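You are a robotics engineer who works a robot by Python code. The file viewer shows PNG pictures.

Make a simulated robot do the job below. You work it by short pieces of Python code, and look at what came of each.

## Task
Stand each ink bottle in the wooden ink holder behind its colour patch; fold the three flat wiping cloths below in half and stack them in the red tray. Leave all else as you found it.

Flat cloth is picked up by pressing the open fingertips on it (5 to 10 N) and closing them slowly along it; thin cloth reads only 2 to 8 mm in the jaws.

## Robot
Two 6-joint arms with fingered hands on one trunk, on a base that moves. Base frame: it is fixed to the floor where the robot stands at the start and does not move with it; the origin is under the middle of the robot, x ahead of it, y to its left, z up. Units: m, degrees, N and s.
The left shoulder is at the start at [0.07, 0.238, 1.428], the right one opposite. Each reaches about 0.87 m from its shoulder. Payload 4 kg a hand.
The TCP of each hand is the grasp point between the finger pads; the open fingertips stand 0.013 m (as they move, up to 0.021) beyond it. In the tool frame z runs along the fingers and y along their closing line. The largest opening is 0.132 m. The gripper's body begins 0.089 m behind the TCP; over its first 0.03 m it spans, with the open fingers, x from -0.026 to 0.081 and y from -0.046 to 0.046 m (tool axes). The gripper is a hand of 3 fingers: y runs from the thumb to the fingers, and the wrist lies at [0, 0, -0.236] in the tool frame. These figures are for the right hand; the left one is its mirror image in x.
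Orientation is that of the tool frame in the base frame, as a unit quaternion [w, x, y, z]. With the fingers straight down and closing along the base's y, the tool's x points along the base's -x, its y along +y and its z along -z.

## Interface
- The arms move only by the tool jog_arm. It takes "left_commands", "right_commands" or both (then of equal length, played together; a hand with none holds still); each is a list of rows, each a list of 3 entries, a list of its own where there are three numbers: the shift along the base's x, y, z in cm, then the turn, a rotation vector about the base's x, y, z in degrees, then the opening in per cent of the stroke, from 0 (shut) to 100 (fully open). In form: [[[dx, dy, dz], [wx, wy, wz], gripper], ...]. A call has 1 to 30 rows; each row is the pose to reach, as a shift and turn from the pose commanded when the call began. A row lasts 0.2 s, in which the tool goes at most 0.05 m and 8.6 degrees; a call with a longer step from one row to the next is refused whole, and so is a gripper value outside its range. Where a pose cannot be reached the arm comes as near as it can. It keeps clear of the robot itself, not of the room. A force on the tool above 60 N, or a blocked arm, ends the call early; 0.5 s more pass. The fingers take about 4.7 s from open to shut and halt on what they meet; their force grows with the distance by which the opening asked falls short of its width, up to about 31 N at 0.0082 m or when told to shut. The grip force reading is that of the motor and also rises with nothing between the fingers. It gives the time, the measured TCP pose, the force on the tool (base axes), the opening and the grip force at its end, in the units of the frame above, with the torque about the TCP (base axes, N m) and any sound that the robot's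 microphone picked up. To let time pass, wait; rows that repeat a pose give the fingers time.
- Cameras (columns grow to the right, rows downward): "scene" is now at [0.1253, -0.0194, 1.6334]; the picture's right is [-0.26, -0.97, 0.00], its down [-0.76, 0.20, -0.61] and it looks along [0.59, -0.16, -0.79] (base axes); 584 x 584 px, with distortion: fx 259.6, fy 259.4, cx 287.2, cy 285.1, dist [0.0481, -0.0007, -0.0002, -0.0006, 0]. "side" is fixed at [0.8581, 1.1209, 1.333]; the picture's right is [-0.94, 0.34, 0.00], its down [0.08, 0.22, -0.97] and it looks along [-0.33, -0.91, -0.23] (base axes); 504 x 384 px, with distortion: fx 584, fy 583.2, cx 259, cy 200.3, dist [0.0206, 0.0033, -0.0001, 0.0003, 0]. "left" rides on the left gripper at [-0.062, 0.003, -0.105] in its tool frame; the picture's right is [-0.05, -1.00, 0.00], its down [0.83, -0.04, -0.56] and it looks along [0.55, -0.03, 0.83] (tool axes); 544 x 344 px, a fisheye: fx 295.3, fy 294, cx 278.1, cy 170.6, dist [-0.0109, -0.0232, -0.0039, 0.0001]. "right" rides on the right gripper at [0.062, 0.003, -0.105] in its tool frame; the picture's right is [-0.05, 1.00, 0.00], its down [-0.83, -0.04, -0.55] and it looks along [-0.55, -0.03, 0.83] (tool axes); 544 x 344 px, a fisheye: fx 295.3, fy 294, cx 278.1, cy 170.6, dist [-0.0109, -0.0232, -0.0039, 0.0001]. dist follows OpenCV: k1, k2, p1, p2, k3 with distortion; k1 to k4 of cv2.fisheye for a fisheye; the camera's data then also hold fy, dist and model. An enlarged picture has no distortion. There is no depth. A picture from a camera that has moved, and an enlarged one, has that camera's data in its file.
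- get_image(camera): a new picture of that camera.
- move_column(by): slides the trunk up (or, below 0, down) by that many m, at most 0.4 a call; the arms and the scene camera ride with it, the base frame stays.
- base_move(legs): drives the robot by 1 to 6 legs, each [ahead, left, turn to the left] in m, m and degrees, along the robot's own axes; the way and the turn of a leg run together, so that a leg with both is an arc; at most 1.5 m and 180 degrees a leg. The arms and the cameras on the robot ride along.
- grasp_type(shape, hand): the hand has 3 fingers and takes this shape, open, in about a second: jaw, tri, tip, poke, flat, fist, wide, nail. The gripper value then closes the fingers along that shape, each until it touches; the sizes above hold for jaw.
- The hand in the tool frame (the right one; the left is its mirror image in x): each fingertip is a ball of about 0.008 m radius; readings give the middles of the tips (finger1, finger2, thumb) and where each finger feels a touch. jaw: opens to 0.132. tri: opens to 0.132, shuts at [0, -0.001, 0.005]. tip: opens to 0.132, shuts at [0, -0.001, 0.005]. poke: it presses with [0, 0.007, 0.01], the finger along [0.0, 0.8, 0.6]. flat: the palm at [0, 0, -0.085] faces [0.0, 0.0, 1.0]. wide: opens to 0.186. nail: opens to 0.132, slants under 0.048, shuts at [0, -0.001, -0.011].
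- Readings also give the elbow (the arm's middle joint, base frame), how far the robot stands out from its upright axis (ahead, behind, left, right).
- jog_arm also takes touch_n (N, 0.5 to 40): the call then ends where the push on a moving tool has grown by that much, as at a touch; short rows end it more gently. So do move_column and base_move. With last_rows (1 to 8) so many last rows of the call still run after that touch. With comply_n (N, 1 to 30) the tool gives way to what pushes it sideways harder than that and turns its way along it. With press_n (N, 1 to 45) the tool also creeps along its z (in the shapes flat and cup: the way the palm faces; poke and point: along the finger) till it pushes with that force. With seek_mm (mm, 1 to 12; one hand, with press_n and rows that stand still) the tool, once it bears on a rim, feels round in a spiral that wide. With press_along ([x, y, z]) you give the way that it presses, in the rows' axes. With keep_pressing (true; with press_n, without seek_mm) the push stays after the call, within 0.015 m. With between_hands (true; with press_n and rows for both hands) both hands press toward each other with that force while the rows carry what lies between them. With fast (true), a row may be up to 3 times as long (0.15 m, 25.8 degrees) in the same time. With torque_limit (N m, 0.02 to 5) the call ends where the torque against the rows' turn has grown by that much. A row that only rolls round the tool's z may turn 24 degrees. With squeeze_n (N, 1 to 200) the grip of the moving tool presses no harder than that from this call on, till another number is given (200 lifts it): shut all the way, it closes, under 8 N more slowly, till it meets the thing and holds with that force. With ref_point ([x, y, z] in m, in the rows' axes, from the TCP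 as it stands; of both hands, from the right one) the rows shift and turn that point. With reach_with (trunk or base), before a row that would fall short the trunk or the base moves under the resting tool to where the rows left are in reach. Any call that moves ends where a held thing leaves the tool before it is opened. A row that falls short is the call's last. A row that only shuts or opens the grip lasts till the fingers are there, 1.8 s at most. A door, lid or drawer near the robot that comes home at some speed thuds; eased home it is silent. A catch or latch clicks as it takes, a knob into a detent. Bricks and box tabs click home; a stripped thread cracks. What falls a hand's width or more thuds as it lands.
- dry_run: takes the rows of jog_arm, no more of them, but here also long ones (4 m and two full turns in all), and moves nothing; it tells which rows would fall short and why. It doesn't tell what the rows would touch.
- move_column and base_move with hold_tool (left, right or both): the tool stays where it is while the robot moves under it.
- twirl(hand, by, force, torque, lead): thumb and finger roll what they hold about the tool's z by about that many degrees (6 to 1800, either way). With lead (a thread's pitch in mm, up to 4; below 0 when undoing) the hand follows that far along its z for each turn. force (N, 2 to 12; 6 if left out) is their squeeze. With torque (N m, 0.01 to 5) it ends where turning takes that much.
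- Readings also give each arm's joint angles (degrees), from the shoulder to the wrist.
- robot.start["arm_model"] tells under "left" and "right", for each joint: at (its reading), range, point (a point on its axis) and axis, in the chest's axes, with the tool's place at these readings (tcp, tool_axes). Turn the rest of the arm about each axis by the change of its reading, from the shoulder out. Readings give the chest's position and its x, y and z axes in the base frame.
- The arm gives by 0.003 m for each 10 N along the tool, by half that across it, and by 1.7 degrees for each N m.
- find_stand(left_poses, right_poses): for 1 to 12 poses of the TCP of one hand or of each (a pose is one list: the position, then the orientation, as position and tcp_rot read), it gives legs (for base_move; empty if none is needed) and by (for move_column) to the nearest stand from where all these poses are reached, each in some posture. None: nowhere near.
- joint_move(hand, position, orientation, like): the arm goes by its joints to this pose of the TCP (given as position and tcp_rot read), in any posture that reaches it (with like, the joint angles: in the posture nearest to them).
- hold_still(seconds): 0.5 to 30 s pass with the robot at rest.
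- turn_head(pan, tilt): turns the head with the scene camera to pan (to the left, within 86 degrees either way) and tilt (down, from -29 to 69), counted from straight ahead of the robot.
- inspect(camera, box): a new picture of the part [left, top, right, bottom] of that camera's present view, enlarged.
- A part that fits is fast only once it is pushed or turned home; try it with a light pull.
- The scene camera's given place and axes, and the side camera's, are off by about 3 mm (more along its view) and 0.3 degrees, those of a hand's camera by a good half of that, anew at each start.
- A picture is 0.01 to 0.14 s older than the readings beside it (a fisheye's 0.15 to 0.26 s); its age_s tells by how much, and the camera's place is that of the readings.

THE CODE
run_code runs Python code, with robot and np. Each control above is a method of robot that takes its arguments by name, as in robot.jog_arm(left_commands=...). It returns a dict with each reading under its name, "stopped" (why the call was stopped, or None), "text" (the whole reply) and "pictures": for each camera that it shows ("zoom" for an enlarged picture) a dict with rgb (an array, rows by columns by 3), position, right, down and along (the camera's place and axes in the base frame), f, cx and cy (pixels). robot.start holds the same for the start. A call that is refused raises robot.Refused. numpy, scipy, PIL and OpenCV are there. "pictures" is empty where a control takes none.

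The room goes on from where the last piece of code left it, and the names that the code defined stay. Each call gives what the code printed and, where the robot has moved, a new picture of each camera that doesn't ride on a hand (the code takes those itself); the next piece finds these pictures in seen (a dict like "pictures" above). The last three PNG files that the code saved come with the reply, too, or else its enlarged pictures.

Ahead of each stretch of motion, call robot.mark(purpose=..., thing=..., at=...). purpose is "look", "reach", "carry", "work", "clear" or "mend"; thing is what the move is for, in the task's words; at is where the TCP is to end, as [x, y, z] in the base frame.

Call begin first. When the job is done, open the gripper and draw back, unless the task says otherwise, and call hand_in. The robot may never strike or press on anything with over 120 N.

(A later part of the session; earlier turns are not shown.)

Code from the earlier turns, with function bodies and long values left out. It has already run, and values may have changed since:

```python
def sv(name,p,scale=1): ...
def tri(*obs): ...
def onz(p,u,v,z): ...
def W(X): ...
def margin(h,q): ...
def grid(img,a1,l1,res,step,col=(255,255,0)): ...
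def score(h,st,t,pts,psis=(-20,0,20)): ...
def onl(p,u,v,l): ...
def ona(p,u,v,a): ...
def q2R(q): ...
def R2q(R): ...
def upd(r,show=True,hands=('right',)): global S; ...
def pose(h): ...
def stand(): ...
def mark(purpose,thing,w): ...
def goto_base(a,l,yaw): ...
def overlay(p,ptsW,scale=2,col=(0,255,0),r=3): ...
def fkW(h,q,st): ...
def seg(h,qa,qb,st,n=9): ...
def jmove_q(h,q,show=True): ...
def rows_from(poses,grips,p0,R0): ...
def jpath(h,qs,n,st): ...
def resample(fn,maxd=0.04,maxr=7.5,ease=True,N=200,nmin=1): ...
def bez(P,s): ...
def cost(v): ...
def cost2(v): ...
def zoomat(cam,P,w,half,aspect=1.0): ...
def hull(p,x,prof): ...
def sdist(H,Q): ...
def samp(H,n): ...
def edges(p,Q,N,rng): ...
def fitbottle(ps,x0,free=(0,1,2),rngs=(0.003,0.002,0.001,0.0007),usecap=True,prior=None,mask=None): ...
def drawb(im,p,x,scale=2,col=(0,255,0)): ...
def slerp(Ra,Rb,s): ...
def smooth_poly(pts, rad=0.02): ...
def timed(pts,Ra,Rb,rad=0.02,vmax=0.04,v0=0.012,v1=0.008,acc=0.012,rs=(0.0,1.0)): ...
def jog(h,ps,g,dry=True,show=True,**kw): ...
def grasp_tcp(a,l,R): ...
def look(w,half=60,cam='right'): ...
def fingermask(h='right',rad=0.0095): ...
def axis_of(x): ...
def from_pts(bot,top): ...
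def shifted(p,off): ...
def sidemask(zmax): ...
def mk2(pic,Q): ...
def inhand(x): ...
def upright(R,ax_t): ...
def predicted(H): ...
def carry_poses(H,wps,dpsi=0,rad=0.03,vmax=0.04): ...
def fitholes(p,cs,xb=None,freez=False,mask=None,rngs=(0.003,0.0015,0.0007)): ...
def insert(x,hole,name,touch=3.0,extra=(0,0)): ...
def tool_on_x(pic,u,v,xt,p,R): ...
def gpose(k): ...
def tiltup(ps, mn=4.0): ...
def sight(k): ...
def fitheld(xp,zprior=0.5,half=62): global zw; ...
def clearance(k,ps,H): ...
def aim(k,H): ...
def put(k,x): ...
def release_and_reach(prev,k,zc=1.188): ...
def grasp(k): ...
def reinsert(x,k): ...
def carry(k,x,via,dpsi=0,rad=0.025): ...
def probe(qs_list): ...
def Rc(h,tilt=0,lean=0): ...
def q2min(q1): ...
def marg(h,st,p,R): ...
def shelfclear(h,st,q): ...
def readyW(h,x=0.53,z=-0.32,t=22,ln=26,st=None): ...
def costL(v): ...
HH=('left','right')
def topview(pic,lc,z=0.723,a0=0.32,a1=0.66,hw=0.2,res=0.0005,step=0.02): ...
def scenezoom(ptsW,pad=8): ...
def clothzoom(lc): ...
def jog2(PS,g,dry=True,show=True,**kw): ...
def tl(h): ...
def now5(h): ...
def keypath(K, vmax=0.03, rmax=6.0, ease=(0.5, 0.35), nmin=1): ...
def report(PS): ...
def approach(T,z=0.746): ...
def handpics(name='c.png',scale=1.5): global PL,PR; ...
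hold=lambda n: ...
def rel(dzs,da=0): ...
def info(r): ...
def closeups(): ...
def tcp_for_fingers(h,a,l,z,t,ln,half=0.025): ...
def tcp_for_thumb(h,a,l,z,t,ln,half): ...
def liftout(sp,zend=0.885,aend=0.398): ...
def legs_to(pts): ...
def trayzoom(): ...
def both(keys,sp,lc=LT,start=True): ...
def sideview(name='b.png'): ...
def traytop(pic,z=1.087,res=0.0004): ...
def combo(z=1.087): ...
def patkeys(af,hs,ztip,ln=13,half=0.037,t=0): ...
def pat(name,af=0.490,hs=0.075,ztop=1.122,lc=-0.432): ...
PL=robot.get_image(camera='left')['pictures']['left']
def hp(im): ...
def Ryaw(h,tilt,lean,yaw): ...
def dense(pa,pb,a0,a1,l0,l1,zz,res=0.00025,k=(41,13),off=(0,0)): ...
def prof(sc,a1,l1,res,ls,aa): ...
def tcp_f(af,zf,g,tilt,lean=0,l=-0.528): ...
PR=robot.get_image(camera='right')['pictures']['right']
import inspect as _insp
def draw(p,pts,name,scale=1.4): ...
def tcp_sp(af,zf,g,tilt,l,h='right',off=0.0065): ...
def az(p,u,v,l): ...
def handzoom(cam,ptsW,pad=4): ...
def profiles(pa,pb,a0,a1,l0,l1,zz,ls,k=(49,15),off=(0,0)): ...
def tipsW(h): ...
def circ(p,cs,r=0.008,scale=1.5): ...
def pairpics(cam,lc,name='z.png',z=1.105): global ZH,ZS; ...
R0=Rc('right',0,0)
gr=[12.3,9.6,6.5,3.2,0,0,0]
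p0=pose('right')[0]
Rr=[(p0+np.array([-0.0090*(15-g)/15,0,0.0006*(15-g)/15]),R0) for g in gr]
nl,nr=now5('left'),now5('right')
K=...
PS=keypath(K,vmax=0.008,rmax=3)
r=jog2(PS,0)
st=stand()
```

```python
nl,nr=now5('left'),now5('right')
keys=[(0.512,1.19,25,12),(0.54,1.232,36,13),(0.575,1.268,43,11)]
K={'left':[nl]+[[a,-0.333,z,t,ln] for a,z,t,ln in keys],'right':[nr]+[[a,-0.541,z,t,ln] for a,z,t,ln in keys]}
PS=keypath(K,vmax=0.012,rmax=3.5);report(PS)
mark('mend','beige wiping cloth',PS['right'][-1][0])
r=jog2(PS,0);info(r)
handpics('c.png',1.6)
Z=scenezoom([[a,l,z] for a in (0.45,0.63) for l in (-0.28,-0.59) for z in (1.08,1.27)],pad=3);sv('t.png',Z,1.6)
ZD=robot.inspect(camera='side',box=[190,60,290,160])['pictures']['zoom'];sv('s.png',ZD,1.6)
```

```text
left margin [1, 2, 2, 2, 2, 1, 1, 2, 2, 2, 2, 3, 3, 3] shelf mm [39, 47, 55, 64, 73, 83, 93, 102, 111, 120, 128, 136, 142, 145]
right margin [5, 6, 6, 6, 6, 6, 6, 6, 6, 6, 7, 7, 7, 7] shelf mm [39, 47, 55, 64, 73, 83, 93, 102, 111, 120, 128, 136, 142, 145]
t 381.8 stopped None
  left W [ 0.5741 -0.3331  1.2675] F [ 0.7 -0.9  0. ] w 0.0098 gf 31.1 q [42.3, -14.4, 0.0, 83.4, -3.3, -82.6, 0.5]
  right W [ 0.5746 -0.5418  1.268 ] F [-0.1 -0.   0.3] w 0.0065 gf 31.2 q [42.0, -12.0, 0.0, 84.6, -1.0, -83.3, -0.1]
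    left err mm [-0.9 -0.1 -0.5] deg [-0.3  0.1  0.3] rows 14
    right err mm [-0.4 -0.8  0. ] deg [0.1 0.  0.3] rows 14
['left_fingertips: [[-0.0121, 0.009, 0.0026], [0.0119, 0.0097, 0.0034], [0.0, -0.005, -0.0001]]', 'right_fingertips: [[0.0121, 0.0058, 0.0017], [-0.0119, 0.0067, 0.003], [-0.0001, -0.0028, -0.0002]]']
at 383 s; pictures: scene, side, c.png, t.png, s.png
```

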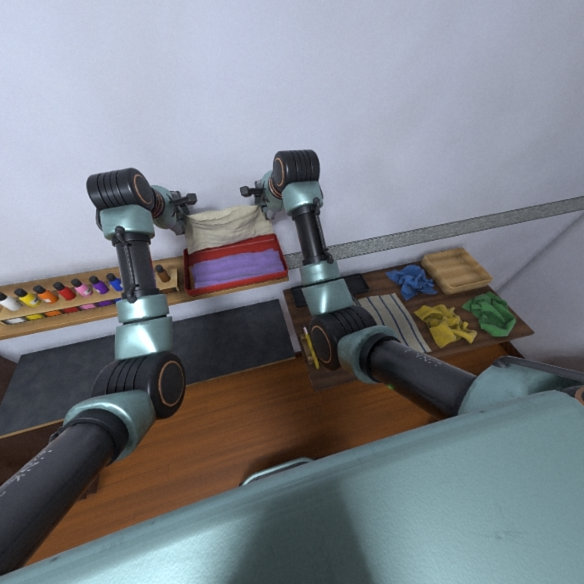

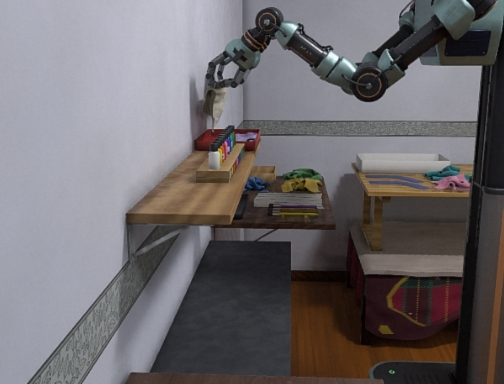

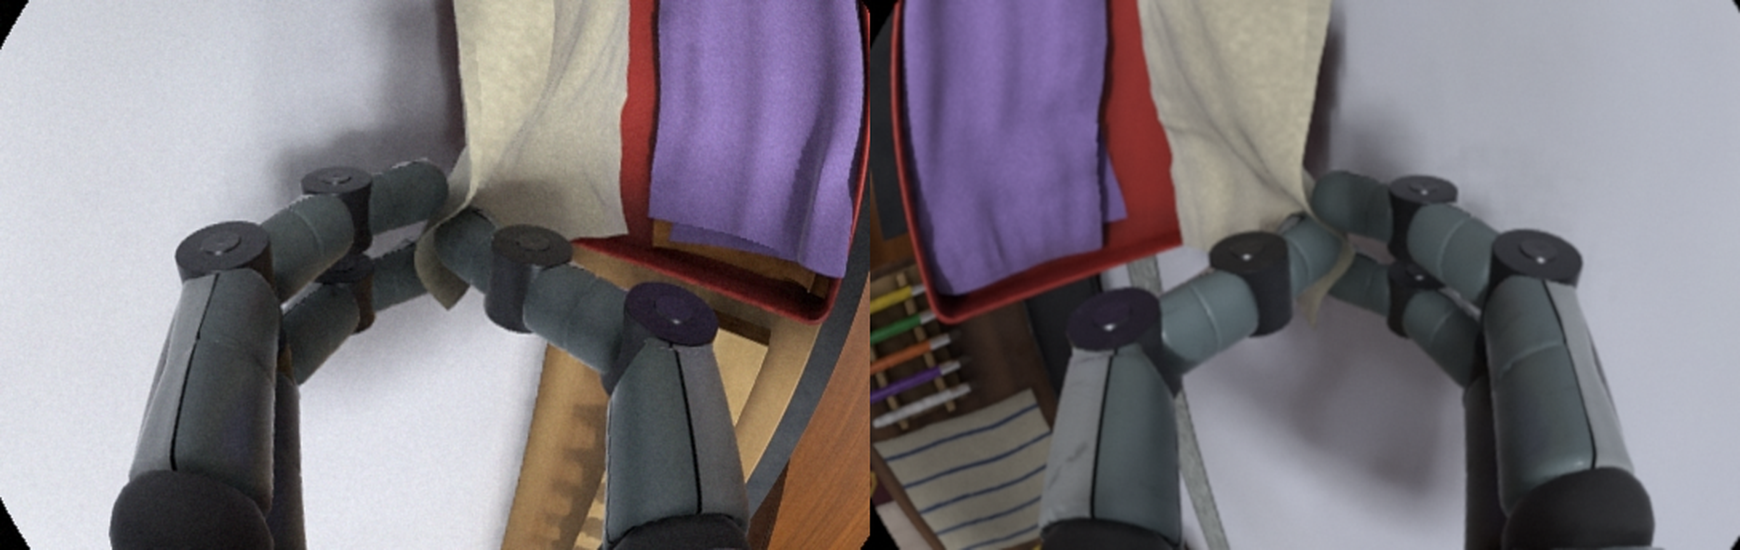

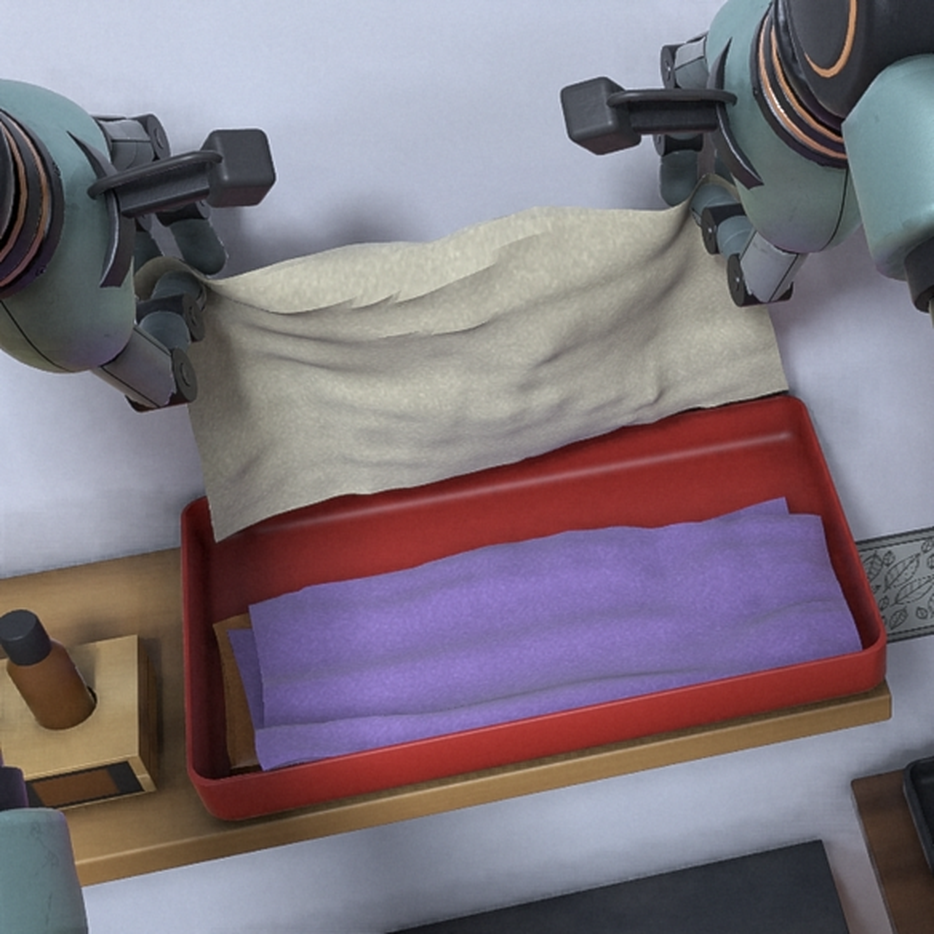

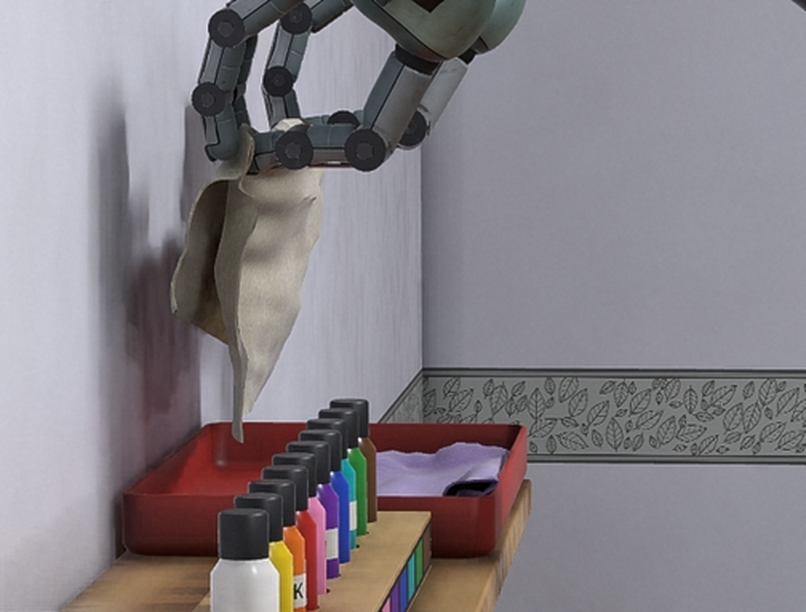

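```python
k=1.6
def T2(a,b): 
    X,e=tri(a,b);return W(X).round(4),e
print('BL',T2((Z,217/k,540/k-2),(PL,626/k,233/k)), T2((Z,217/k,540/k-2),(ZD,240/k,442/k)))
print('BR',T2((Z,790/k,392/k-2),(PR,312/k,243/k)))
print('TL',[onl(ZD,175/k,312/k,l).round(4) for l in (-0.30,-0.32)])
print('flap edge',[onl(ZD,225/k,343/k,l).round(4) for l in (-0.40,-0.44,-0.48)])
print('pinch',[onl(ZD,245/k,150/k,-0.333).round(4),onl(ZD,245/k,125/k,-0.32).round(4)])
for nm,s,P,u in [('p top L',(249,605),PL,(649,217)),('p low L',(229,630),PL,(669,238)),('orange L',(214,623),PL,(653,246)),('p fold L',(262,768),PL,(842,277)),('p top R',(821,516),PR,(232,247)),('p low R',(786,499),PR,(256,218)),('p fold R',(862,650),PR,(72,294))]:
    print(nm,T2((Z,s[0]/k,s[1]/k-2),(P,u[0]/k,u[1]/k)))
ZLh=handzoom('left',[[a,l,1.09] for a in (0.45,0.63) for l in (-0.28,-0.45)]);ZRh=handzoom('right',[[a,l,1.09] for a in (0.45,0.63) for l in (-0.59,-0.42)])
sv('c.png',np.hstack([ZLh['rgb'],ZRh['rgb']]),1.6)
sv('t.png',traytop(Z,1.092))
ZD2=robot.inspect(camera='side',box=[195,70,245,135])['pictures']['zoom'];sv('s.png',ZD2,1.6)
```

```text
BL (array([ 0.5715, -0.3102,  1.1357]), [0.0024, 0.0024]) (array([ 0.5739, -0.3074,  1.1346]), [0.0003, 0.0003])
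BR (array([ 0.5944, -0.5718,  1.1444]), [0.0005, 0.0005])
TL [array([ 0.6024, -0.3   ,  1.196 ]), array([ 0.6054, -0.32  ,  1.1943])]
flap edge [array([ 0.593 , -0.4   ,  1.1727]), array([ 0.5984, -0.44  ,  1.1691]), array([ 0.6039, -0.48  ,  1.1654])]
pinch [array([ 0.5727, -0.333 ,  1.2688]), array([ 0.5708, -0.32  ,  1.2807])]
p top L (array([ 0.5739, -0.3113,  1.0911]), [0.002, 0.002])
p low L (array([ 0.5591, -0.3026,  1.0922]), [0.0024, 0.0024])
orange L (array([ 0.5687, -0.2947,  1.0888]), [0.0019, 0.0019])
p fold L (array([ 0.4565, -0.3184,  1.1142]), [0.0023, 0.0023])
p top R (array([ 0.5675, -0.5787,  1.0877]), [0.0004, 0.0004])
p low R (array([ 0.5869, -0.566 ,  1.0842]), [0.0008, 0.0008])
p fold R (array([ 0.4672, -0.5726,  1.1016]), [0.0007, 0.0007])
at 383 s; pictures: c.png, t.png, s.png
```

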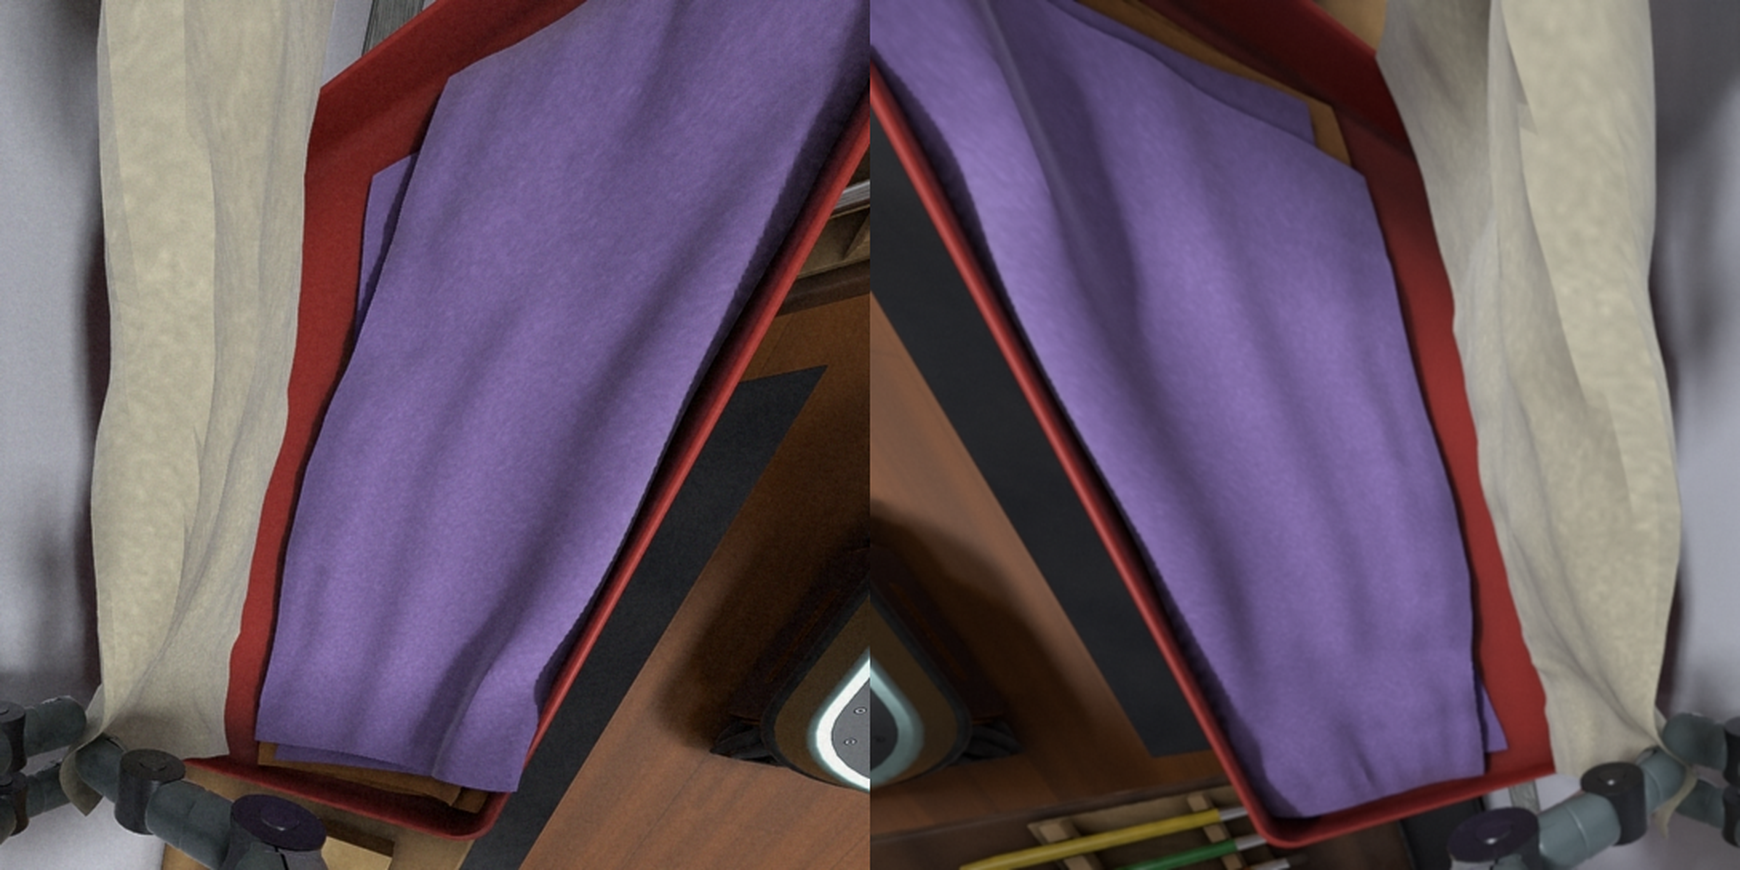

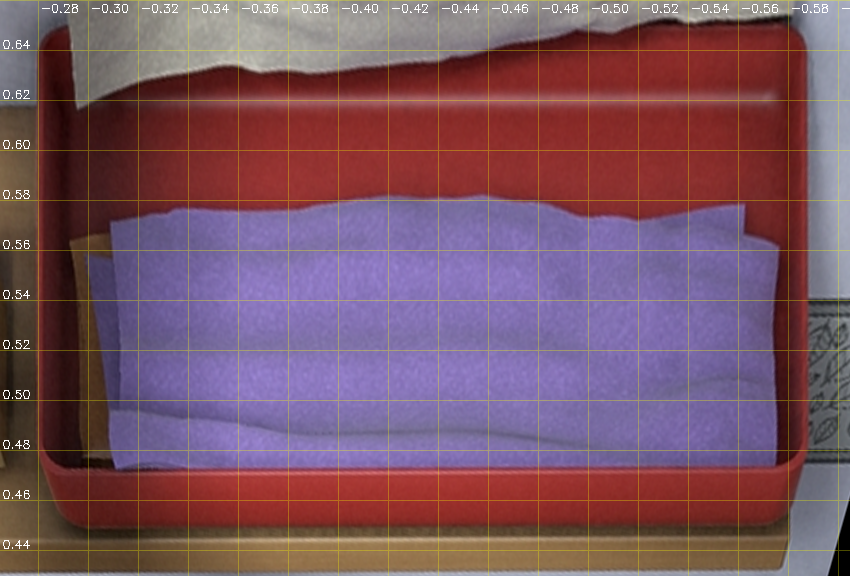

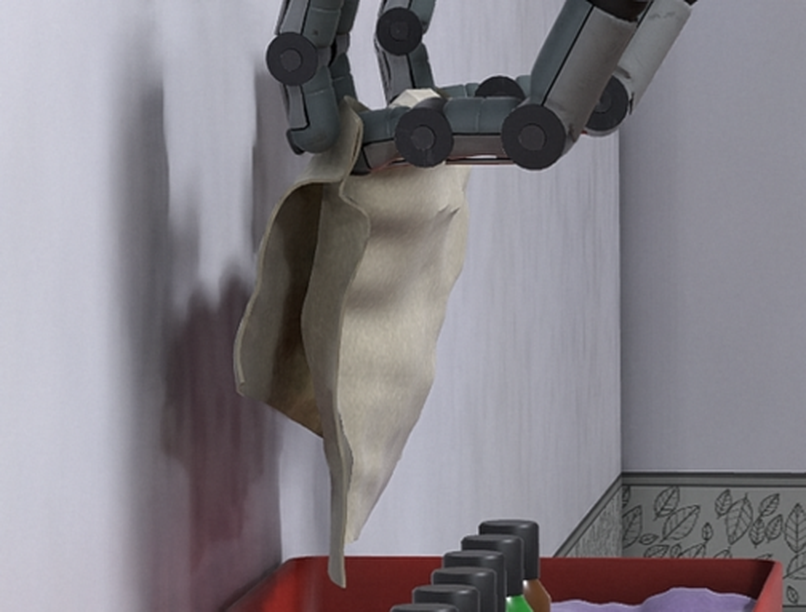

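```python
nl,nr=now5('left'),now5('right')
lL,lR=-0.329,-0.537
K={'left':[nl,[0.596,lL,1.243,42,7],[0.600,lL,1.226,41,6],[0.596,lL,1.216,40,6],[0.583,lL,1.204,39,6],[0.569,lL,1.190,37,7]],
   'right':[nr,[0.583,lR,1.238,42,7],[0.585,lR,1.217,41,6],[0.583,lR,1.209,40,6],[0.577,lR,1.202,39,6],[0.571,lR,1.195,37,6]]}
PS=keypath(K,vmax=0.008,rmax=3);report(PS)
mark('mend','beige wiping cloth',PS['right'][-1][0])
r=jog2(PS,0);info(r)
def laypics(ztop=1.21):
    global Z,ZD,PL,PR
    handpics('c.png',1.6)
    Z=scenezoom([[a,l,z] for a in (0.45,0.63) for l in (-0.28,-0.59) for z in (1.08,ztop)],pad=3);sv('t.png',Z,1.6)
    ZD=robot.inspect(camera='side',box=[192,88,264,152])['pictures']['zoom'];sv('s.png',ZD,1.6)
laypics()
```

```text
left margin [3, 3, 4, 4, 4, 4, 4, 4, 4, 3, 2, 1, 1, 0, 0] shelf mm [142, 136, 131, 125, 119, 114, 108, 101, 94, 88, 84, 78, 73, 69, 67]
right margin [7, 5, 4, 3, 2, 2, 2, 2, 2, 2, 2, 1, 1, 1, 1] shelf mm [142, 135, 128, 121, 114, 107, 99, 92, 87, 83, 80, 78, 75, 73, 72]
t 386.7 stopped None
  left W [ 0.5699 -0.3295  1.1901] F [ 0.5 -0.8 -0.3] w 0.0098 gf 30.7 q [39.5, -14.8, 0.0, 76.0, -7.6, -78.3, 1.8]
  right W [ 0.5719 -0.5362  1.1947] F [-0.2  0.2  0.4] w 0.0065 gf 31.0 q [40.1, -14.6, 0.0, 76.2, -9.1, -79.2, 2.8]
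    left err mm [ 0.9 -0.5  0.1] deg [-0.1 -0.2 -0.3] rows 15
    right err mm [ 0.9  0.8 -0.3] deg [-0.1 -0.  -0.2] rows 15
['left_fingertips: [[-0.0121, 0.009, 0.0026], [0.0119, 0.0097, 0.0034], [0.0, -0.005, -0.0001]]', 'right_fingertips: [[0.012, 0.0061, 0.0028], [-0.0119, 0.0067, 0.003], [-0.0001, -0.0028, -0.0002]]']
at 387 s; pictures: scene, side, c.png, t.png, s.png
```

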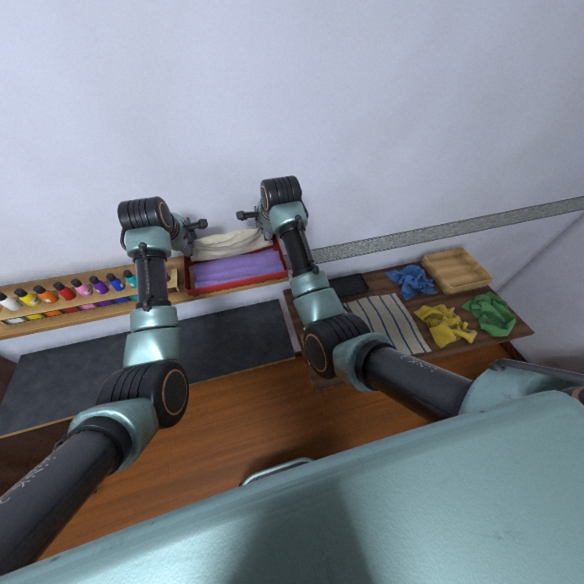

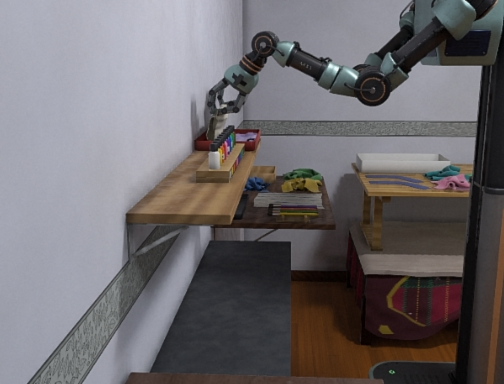

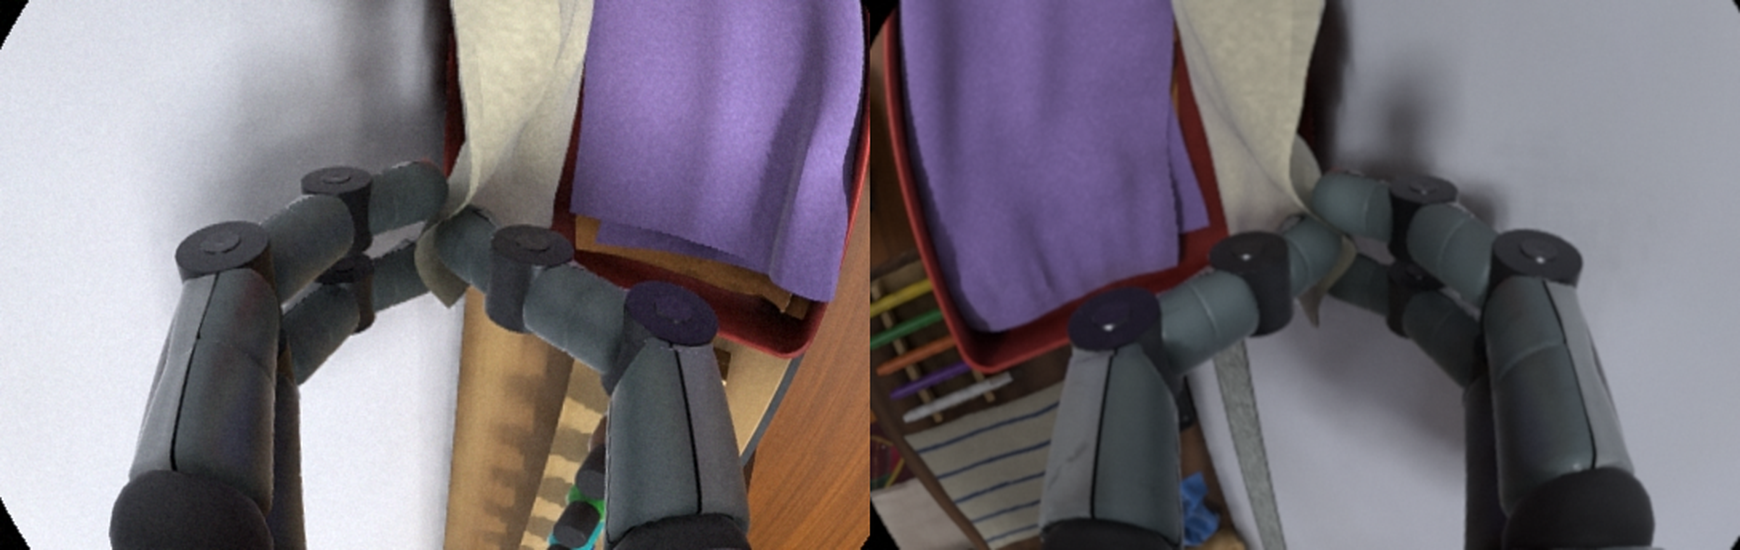

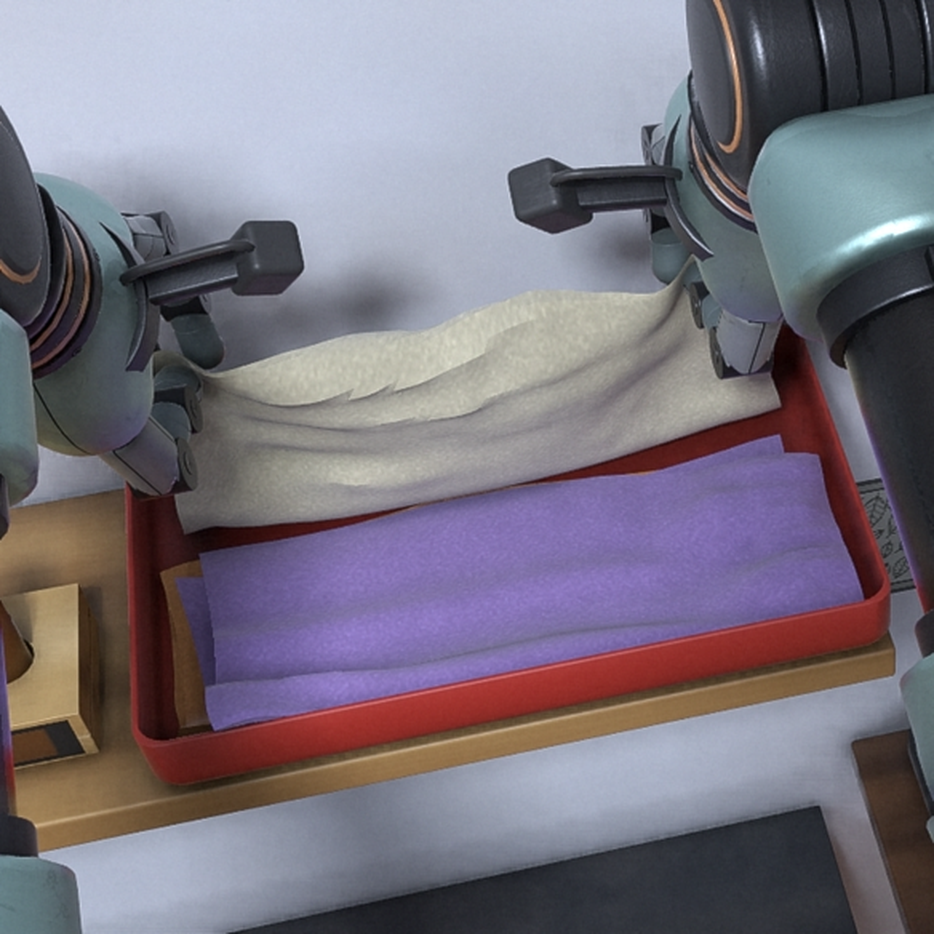

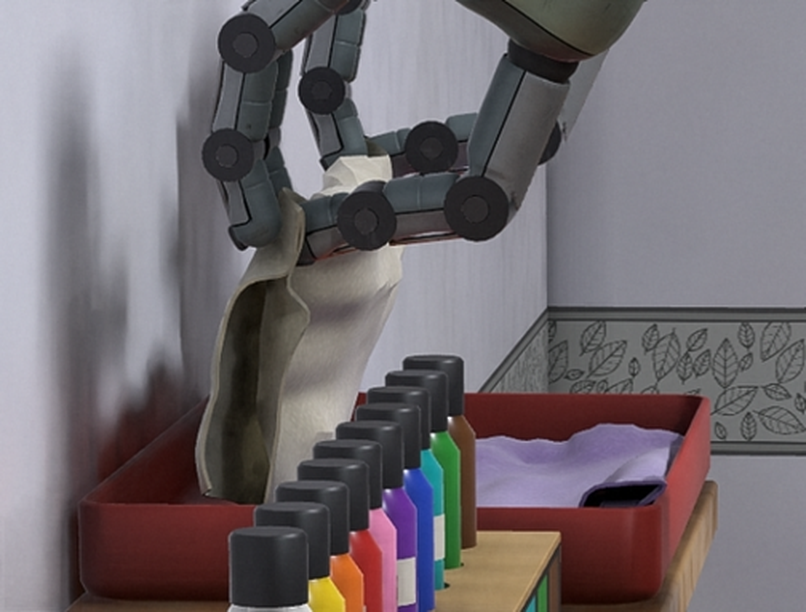

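```python
Za=scenezoom([[a,l,z] for a in (0.56,0.62) for l in (-0.285,-0.35) for z in (1.085,1.12)],pad=2)
Zb=scenezoom([[a,l,z] for a in (0.56,0.62) for l in (-0.52,-0.585) for z in (1.085,1.12)],pad=2)
sv('z.png',np.hstack([Za['rgb'],Zb['rgb']]),1.5)
ZLh=handzoom('left',[[a,l,1.09] for a in (0.56,0.625) for l in (-0.29,-0.38)]);ZRh=handzoom('right',[[a,l,1.09] for a in (0.56,0.625) for l in (-0.58,-0.49)])
sv('c.png',np.hstack([ZLh['rgb'],ZRh['rgb']]),1.6)
for u,v in [(186,533),(400,507),(600,463),(780,406)]: print(W(onz(Z,u/1.6,v/1.6-2,1.088)).round(4))
print(onl(ZD,203/1.6,490/1.6,-0.30),onl(ZD,268/1.6,495/1.6,-0.305))
```

```text
[ 0.5896 -0.3036  1.088 ]
[ 0.5819 -0.3943  1.088 ]
[ 0.5865 -0.4829  1.088 ]
[ 0.602  -0.5683  1.088 ]
[ 0.5916 -0.3     1.1153] [ 0.5726 -0.305   1.1133]
at 387 s; pictures: z.png, c.png
```

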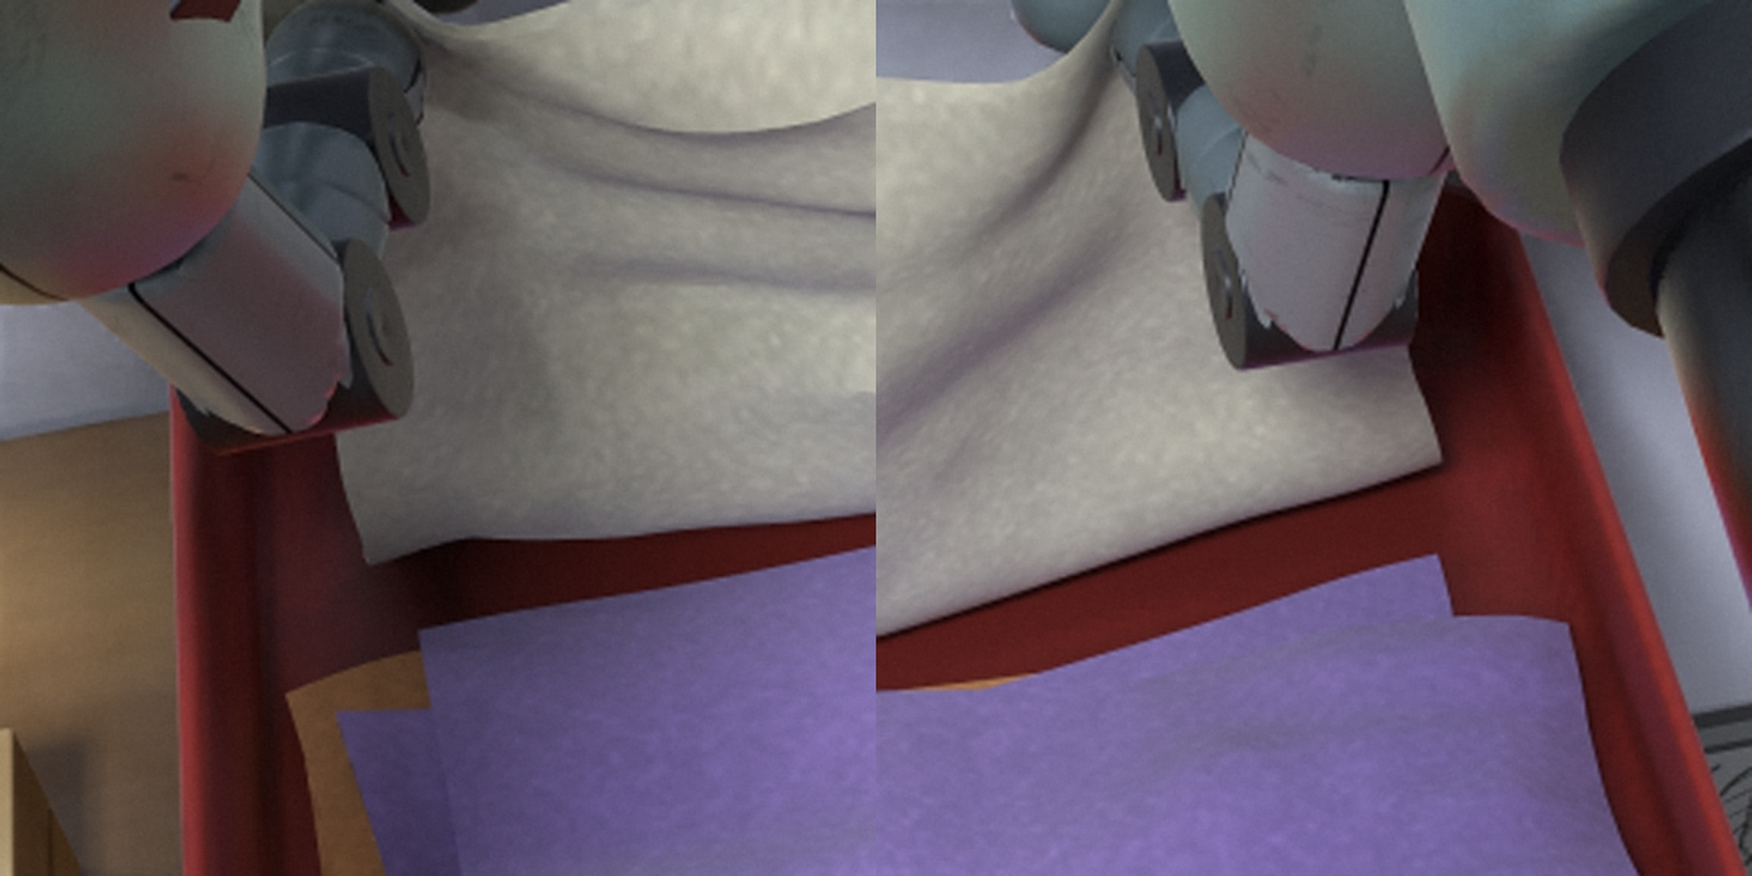

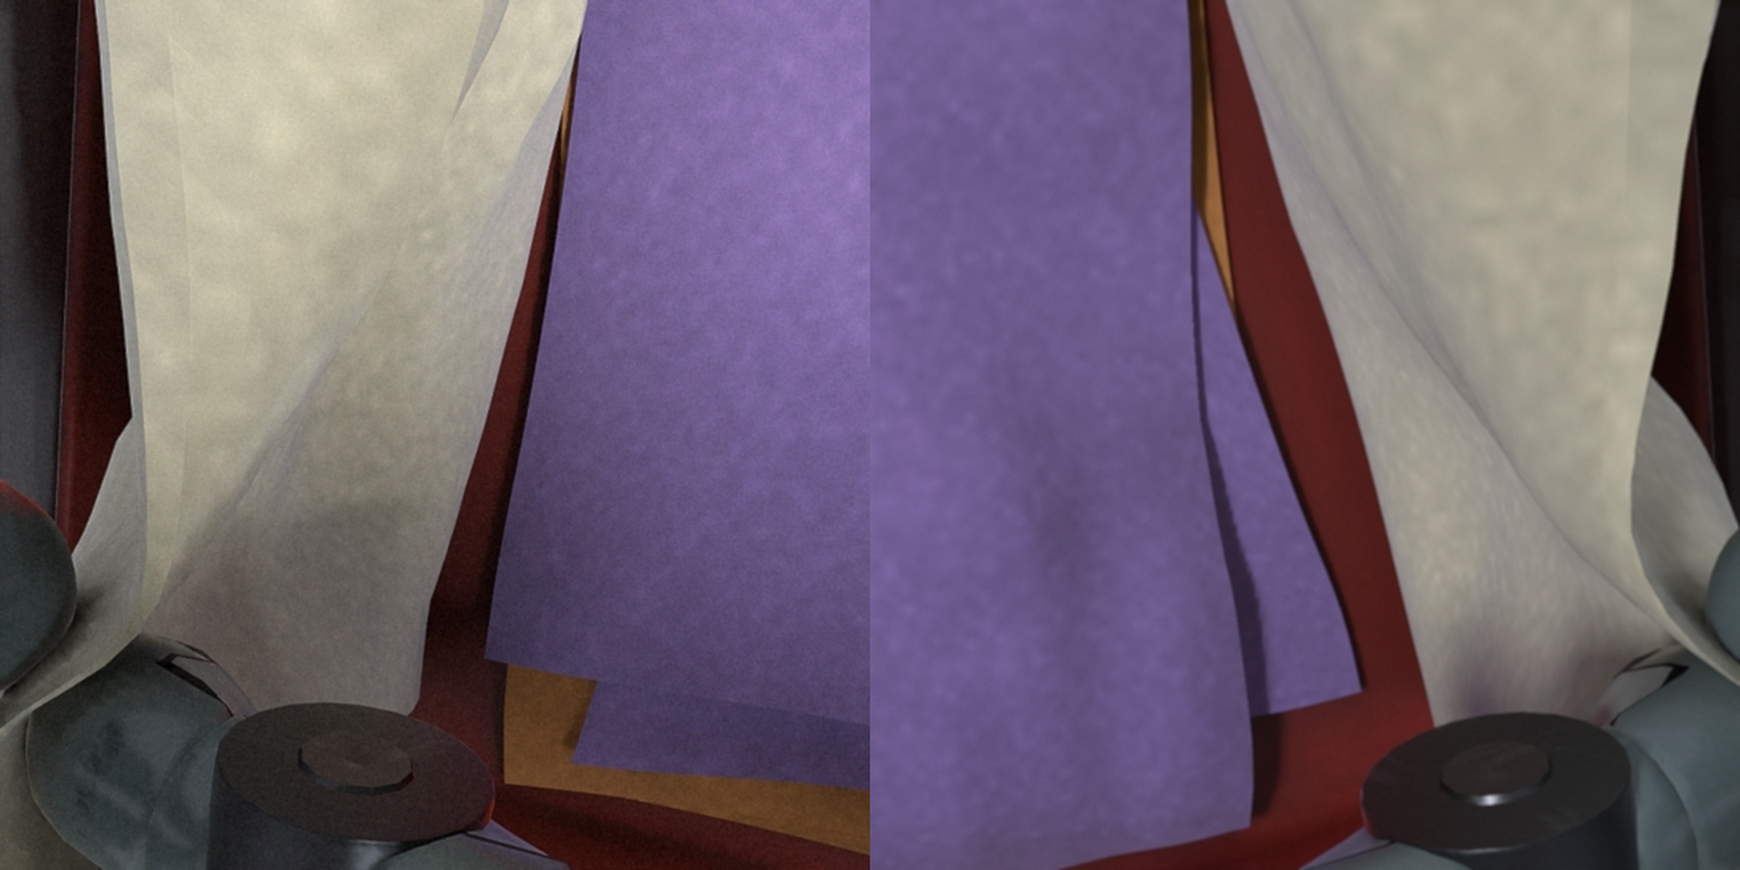

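```python
nl,nr=now5('left'),now5('right')
K={'left':[nl,[0.558,lL,1.181,35,7],[0.560,lL,1.174,35,7],[0.577,lL,1.171,36,7],[0.588,lL,1.166,36,7],[0.586,lL,1.160,36,7],[0.568,lL,1.152,33,7],[0.553,lL,1.141,29,7]],
   'right':[nr,[0.563,lR,1.191,36,6],[0.564,lR,1.188,36,6],[0.574,lR,1.186,36,6],[0.581,lR,1.182,36,6],[0.579,lR,1.177,36,6],[0.562,lR,1.167,33,6],[0.545,lR,1.152,29,6]]}
PS=keypath(K,vmax=0.006,rmax=3);report(PS)
mark('mend','beige wiping cloth',PS['right'][-1][0])
r=jog2(PS,0);info(r)
laypics(1.17)
```

```text
left margin [0, 0, -1, -1, 0, 1, 2, 4, 5, 5, 5, 4, 3, 3, 3, 3, 3, 3, 3] shelf mm [66, 63, 59, 53, 50, 49, 49, 47, 45, 41, 36, 33, 31, 29, 27, 24, 21, 19, 18]
right margin [1, 1, 0, 1, 1, 2, 3, 3, 4, 4, 4, 3, 3, 2, 2, 2, 2, 2, 2] shelf mm [71, 70, 68, 66, 65, 64, 63, 62, 60, 57, 53, 50, 47, 44, 41, 38, 34, 30, 29]
t 391.2 stopped None
  left W [ 0.5528 -0.3292  1.1411] F [ 0.7 -0.9 -0.1] w 0.0098 gf 30.9 q [39.7, -13.8, 0.0, 70.0, -6.6, -80.5, 3.7]
  right W [ 0.5455 -0.537   1.1521] F [0.2 0.3 0.4] w 0.0062 gf 31.6 q [38.8, -13.9, 0.0, 73.9, -7.7, -83.7, 3.2]
    left err mm [-0.2 -0.2  0.1] deg [-0.  -0.   0.2] rows 19
    right err mm [0.5 0.  0.1] deg [-0.   0.1  0.2] rows 19
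['left_fingertips: [[-0.0121, 0.009, 0.0026], [0.0119, 0.0097, 0.0034], [0.0, -0.005, -0.0001]]', 'right_fingertips: [[0.012, 0.0061, 0.0028], [-0.0119, 0.0067, 0.003], [-0.0001, -0.0028, -0.0002]]']
at 391 s; pictures: scene, side, c.png, t.png, s.png
```

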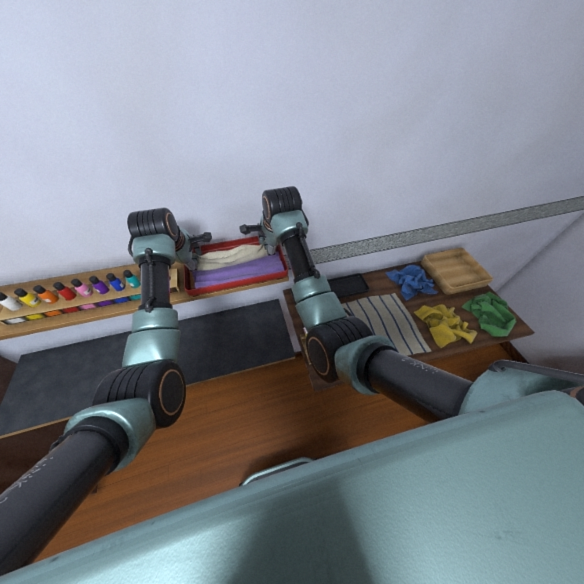

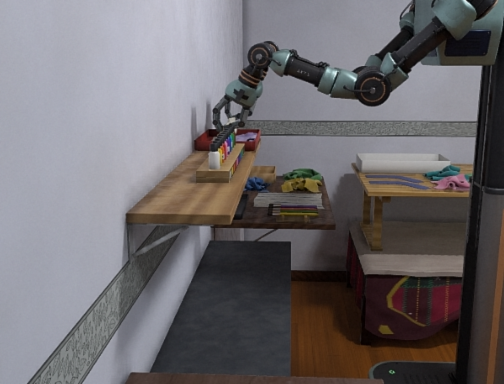

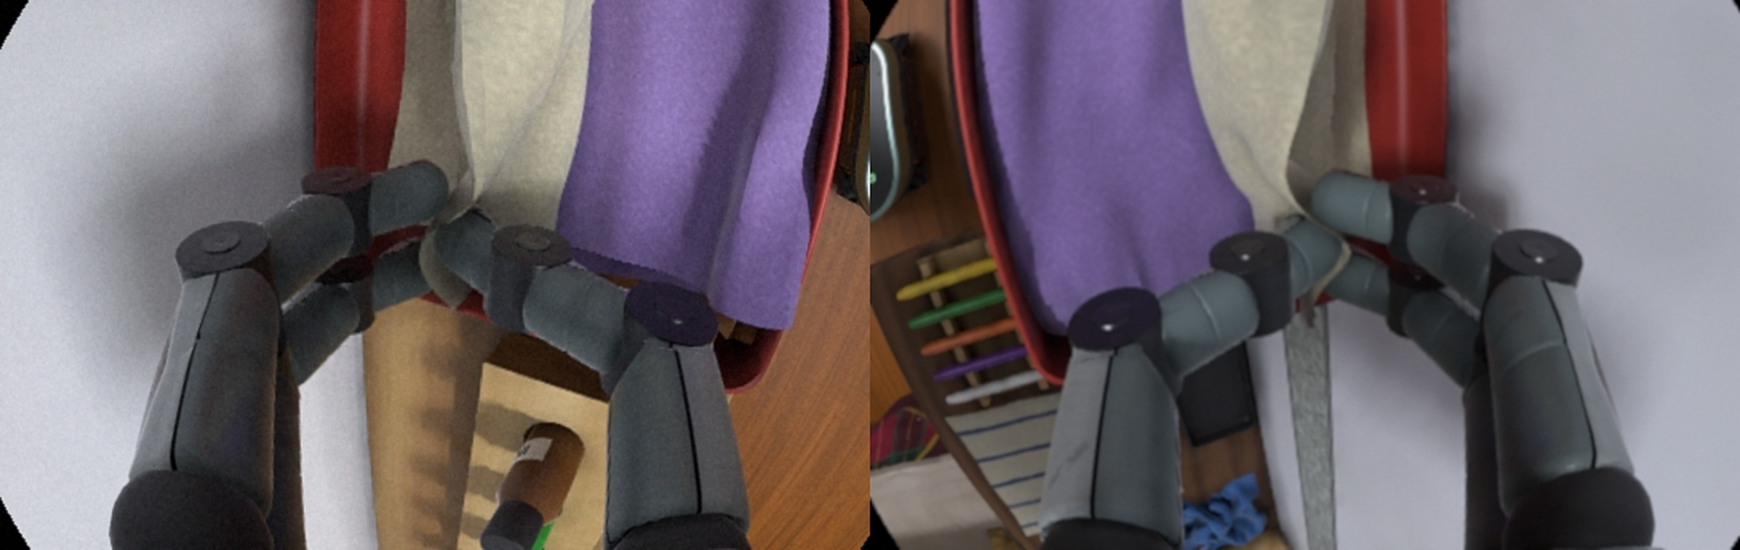

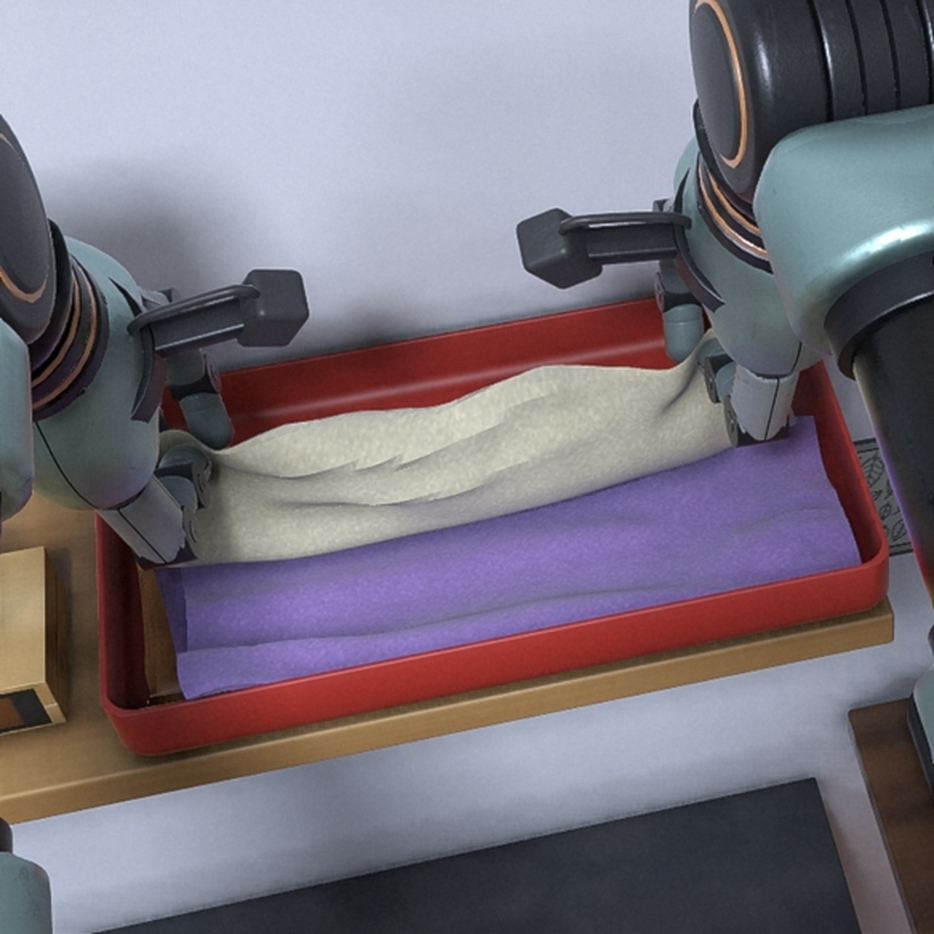

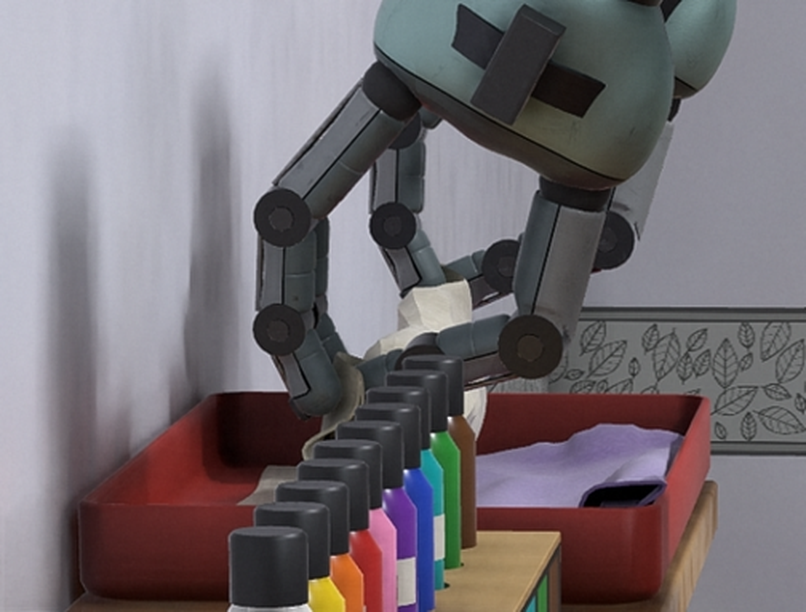

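```python
ZLh=handzoom('left',[[a,l,1.09] for a in (0.53,0.63) for l in (-0.29,-0.42)]);ZRh=handzoom('right',[[a,l,1.09] for a in (0.53,0.63) for l in (-0.58,-0.45)])
sv('c.png',np.hstack([ZLh['rgb'],ZRh['rgb']]),1.6)
sv('t.png',combo(1.088))
for u,v in [(200,565),(330,552),(500,513),(730,447)]: print(W(onz(Z,u/1.6,v/1.6-2,1.097)).round(4))
```

```text
[ 0.5366 -0.321   1.097 ]
[ 0.5305 -0.3714  1.097 ]
[ 0.5344 -0.4398  1.097 ]
[ 0.5472 -0.5375  1.097 ]
at 391 s; pictures: c.png, t.png
```

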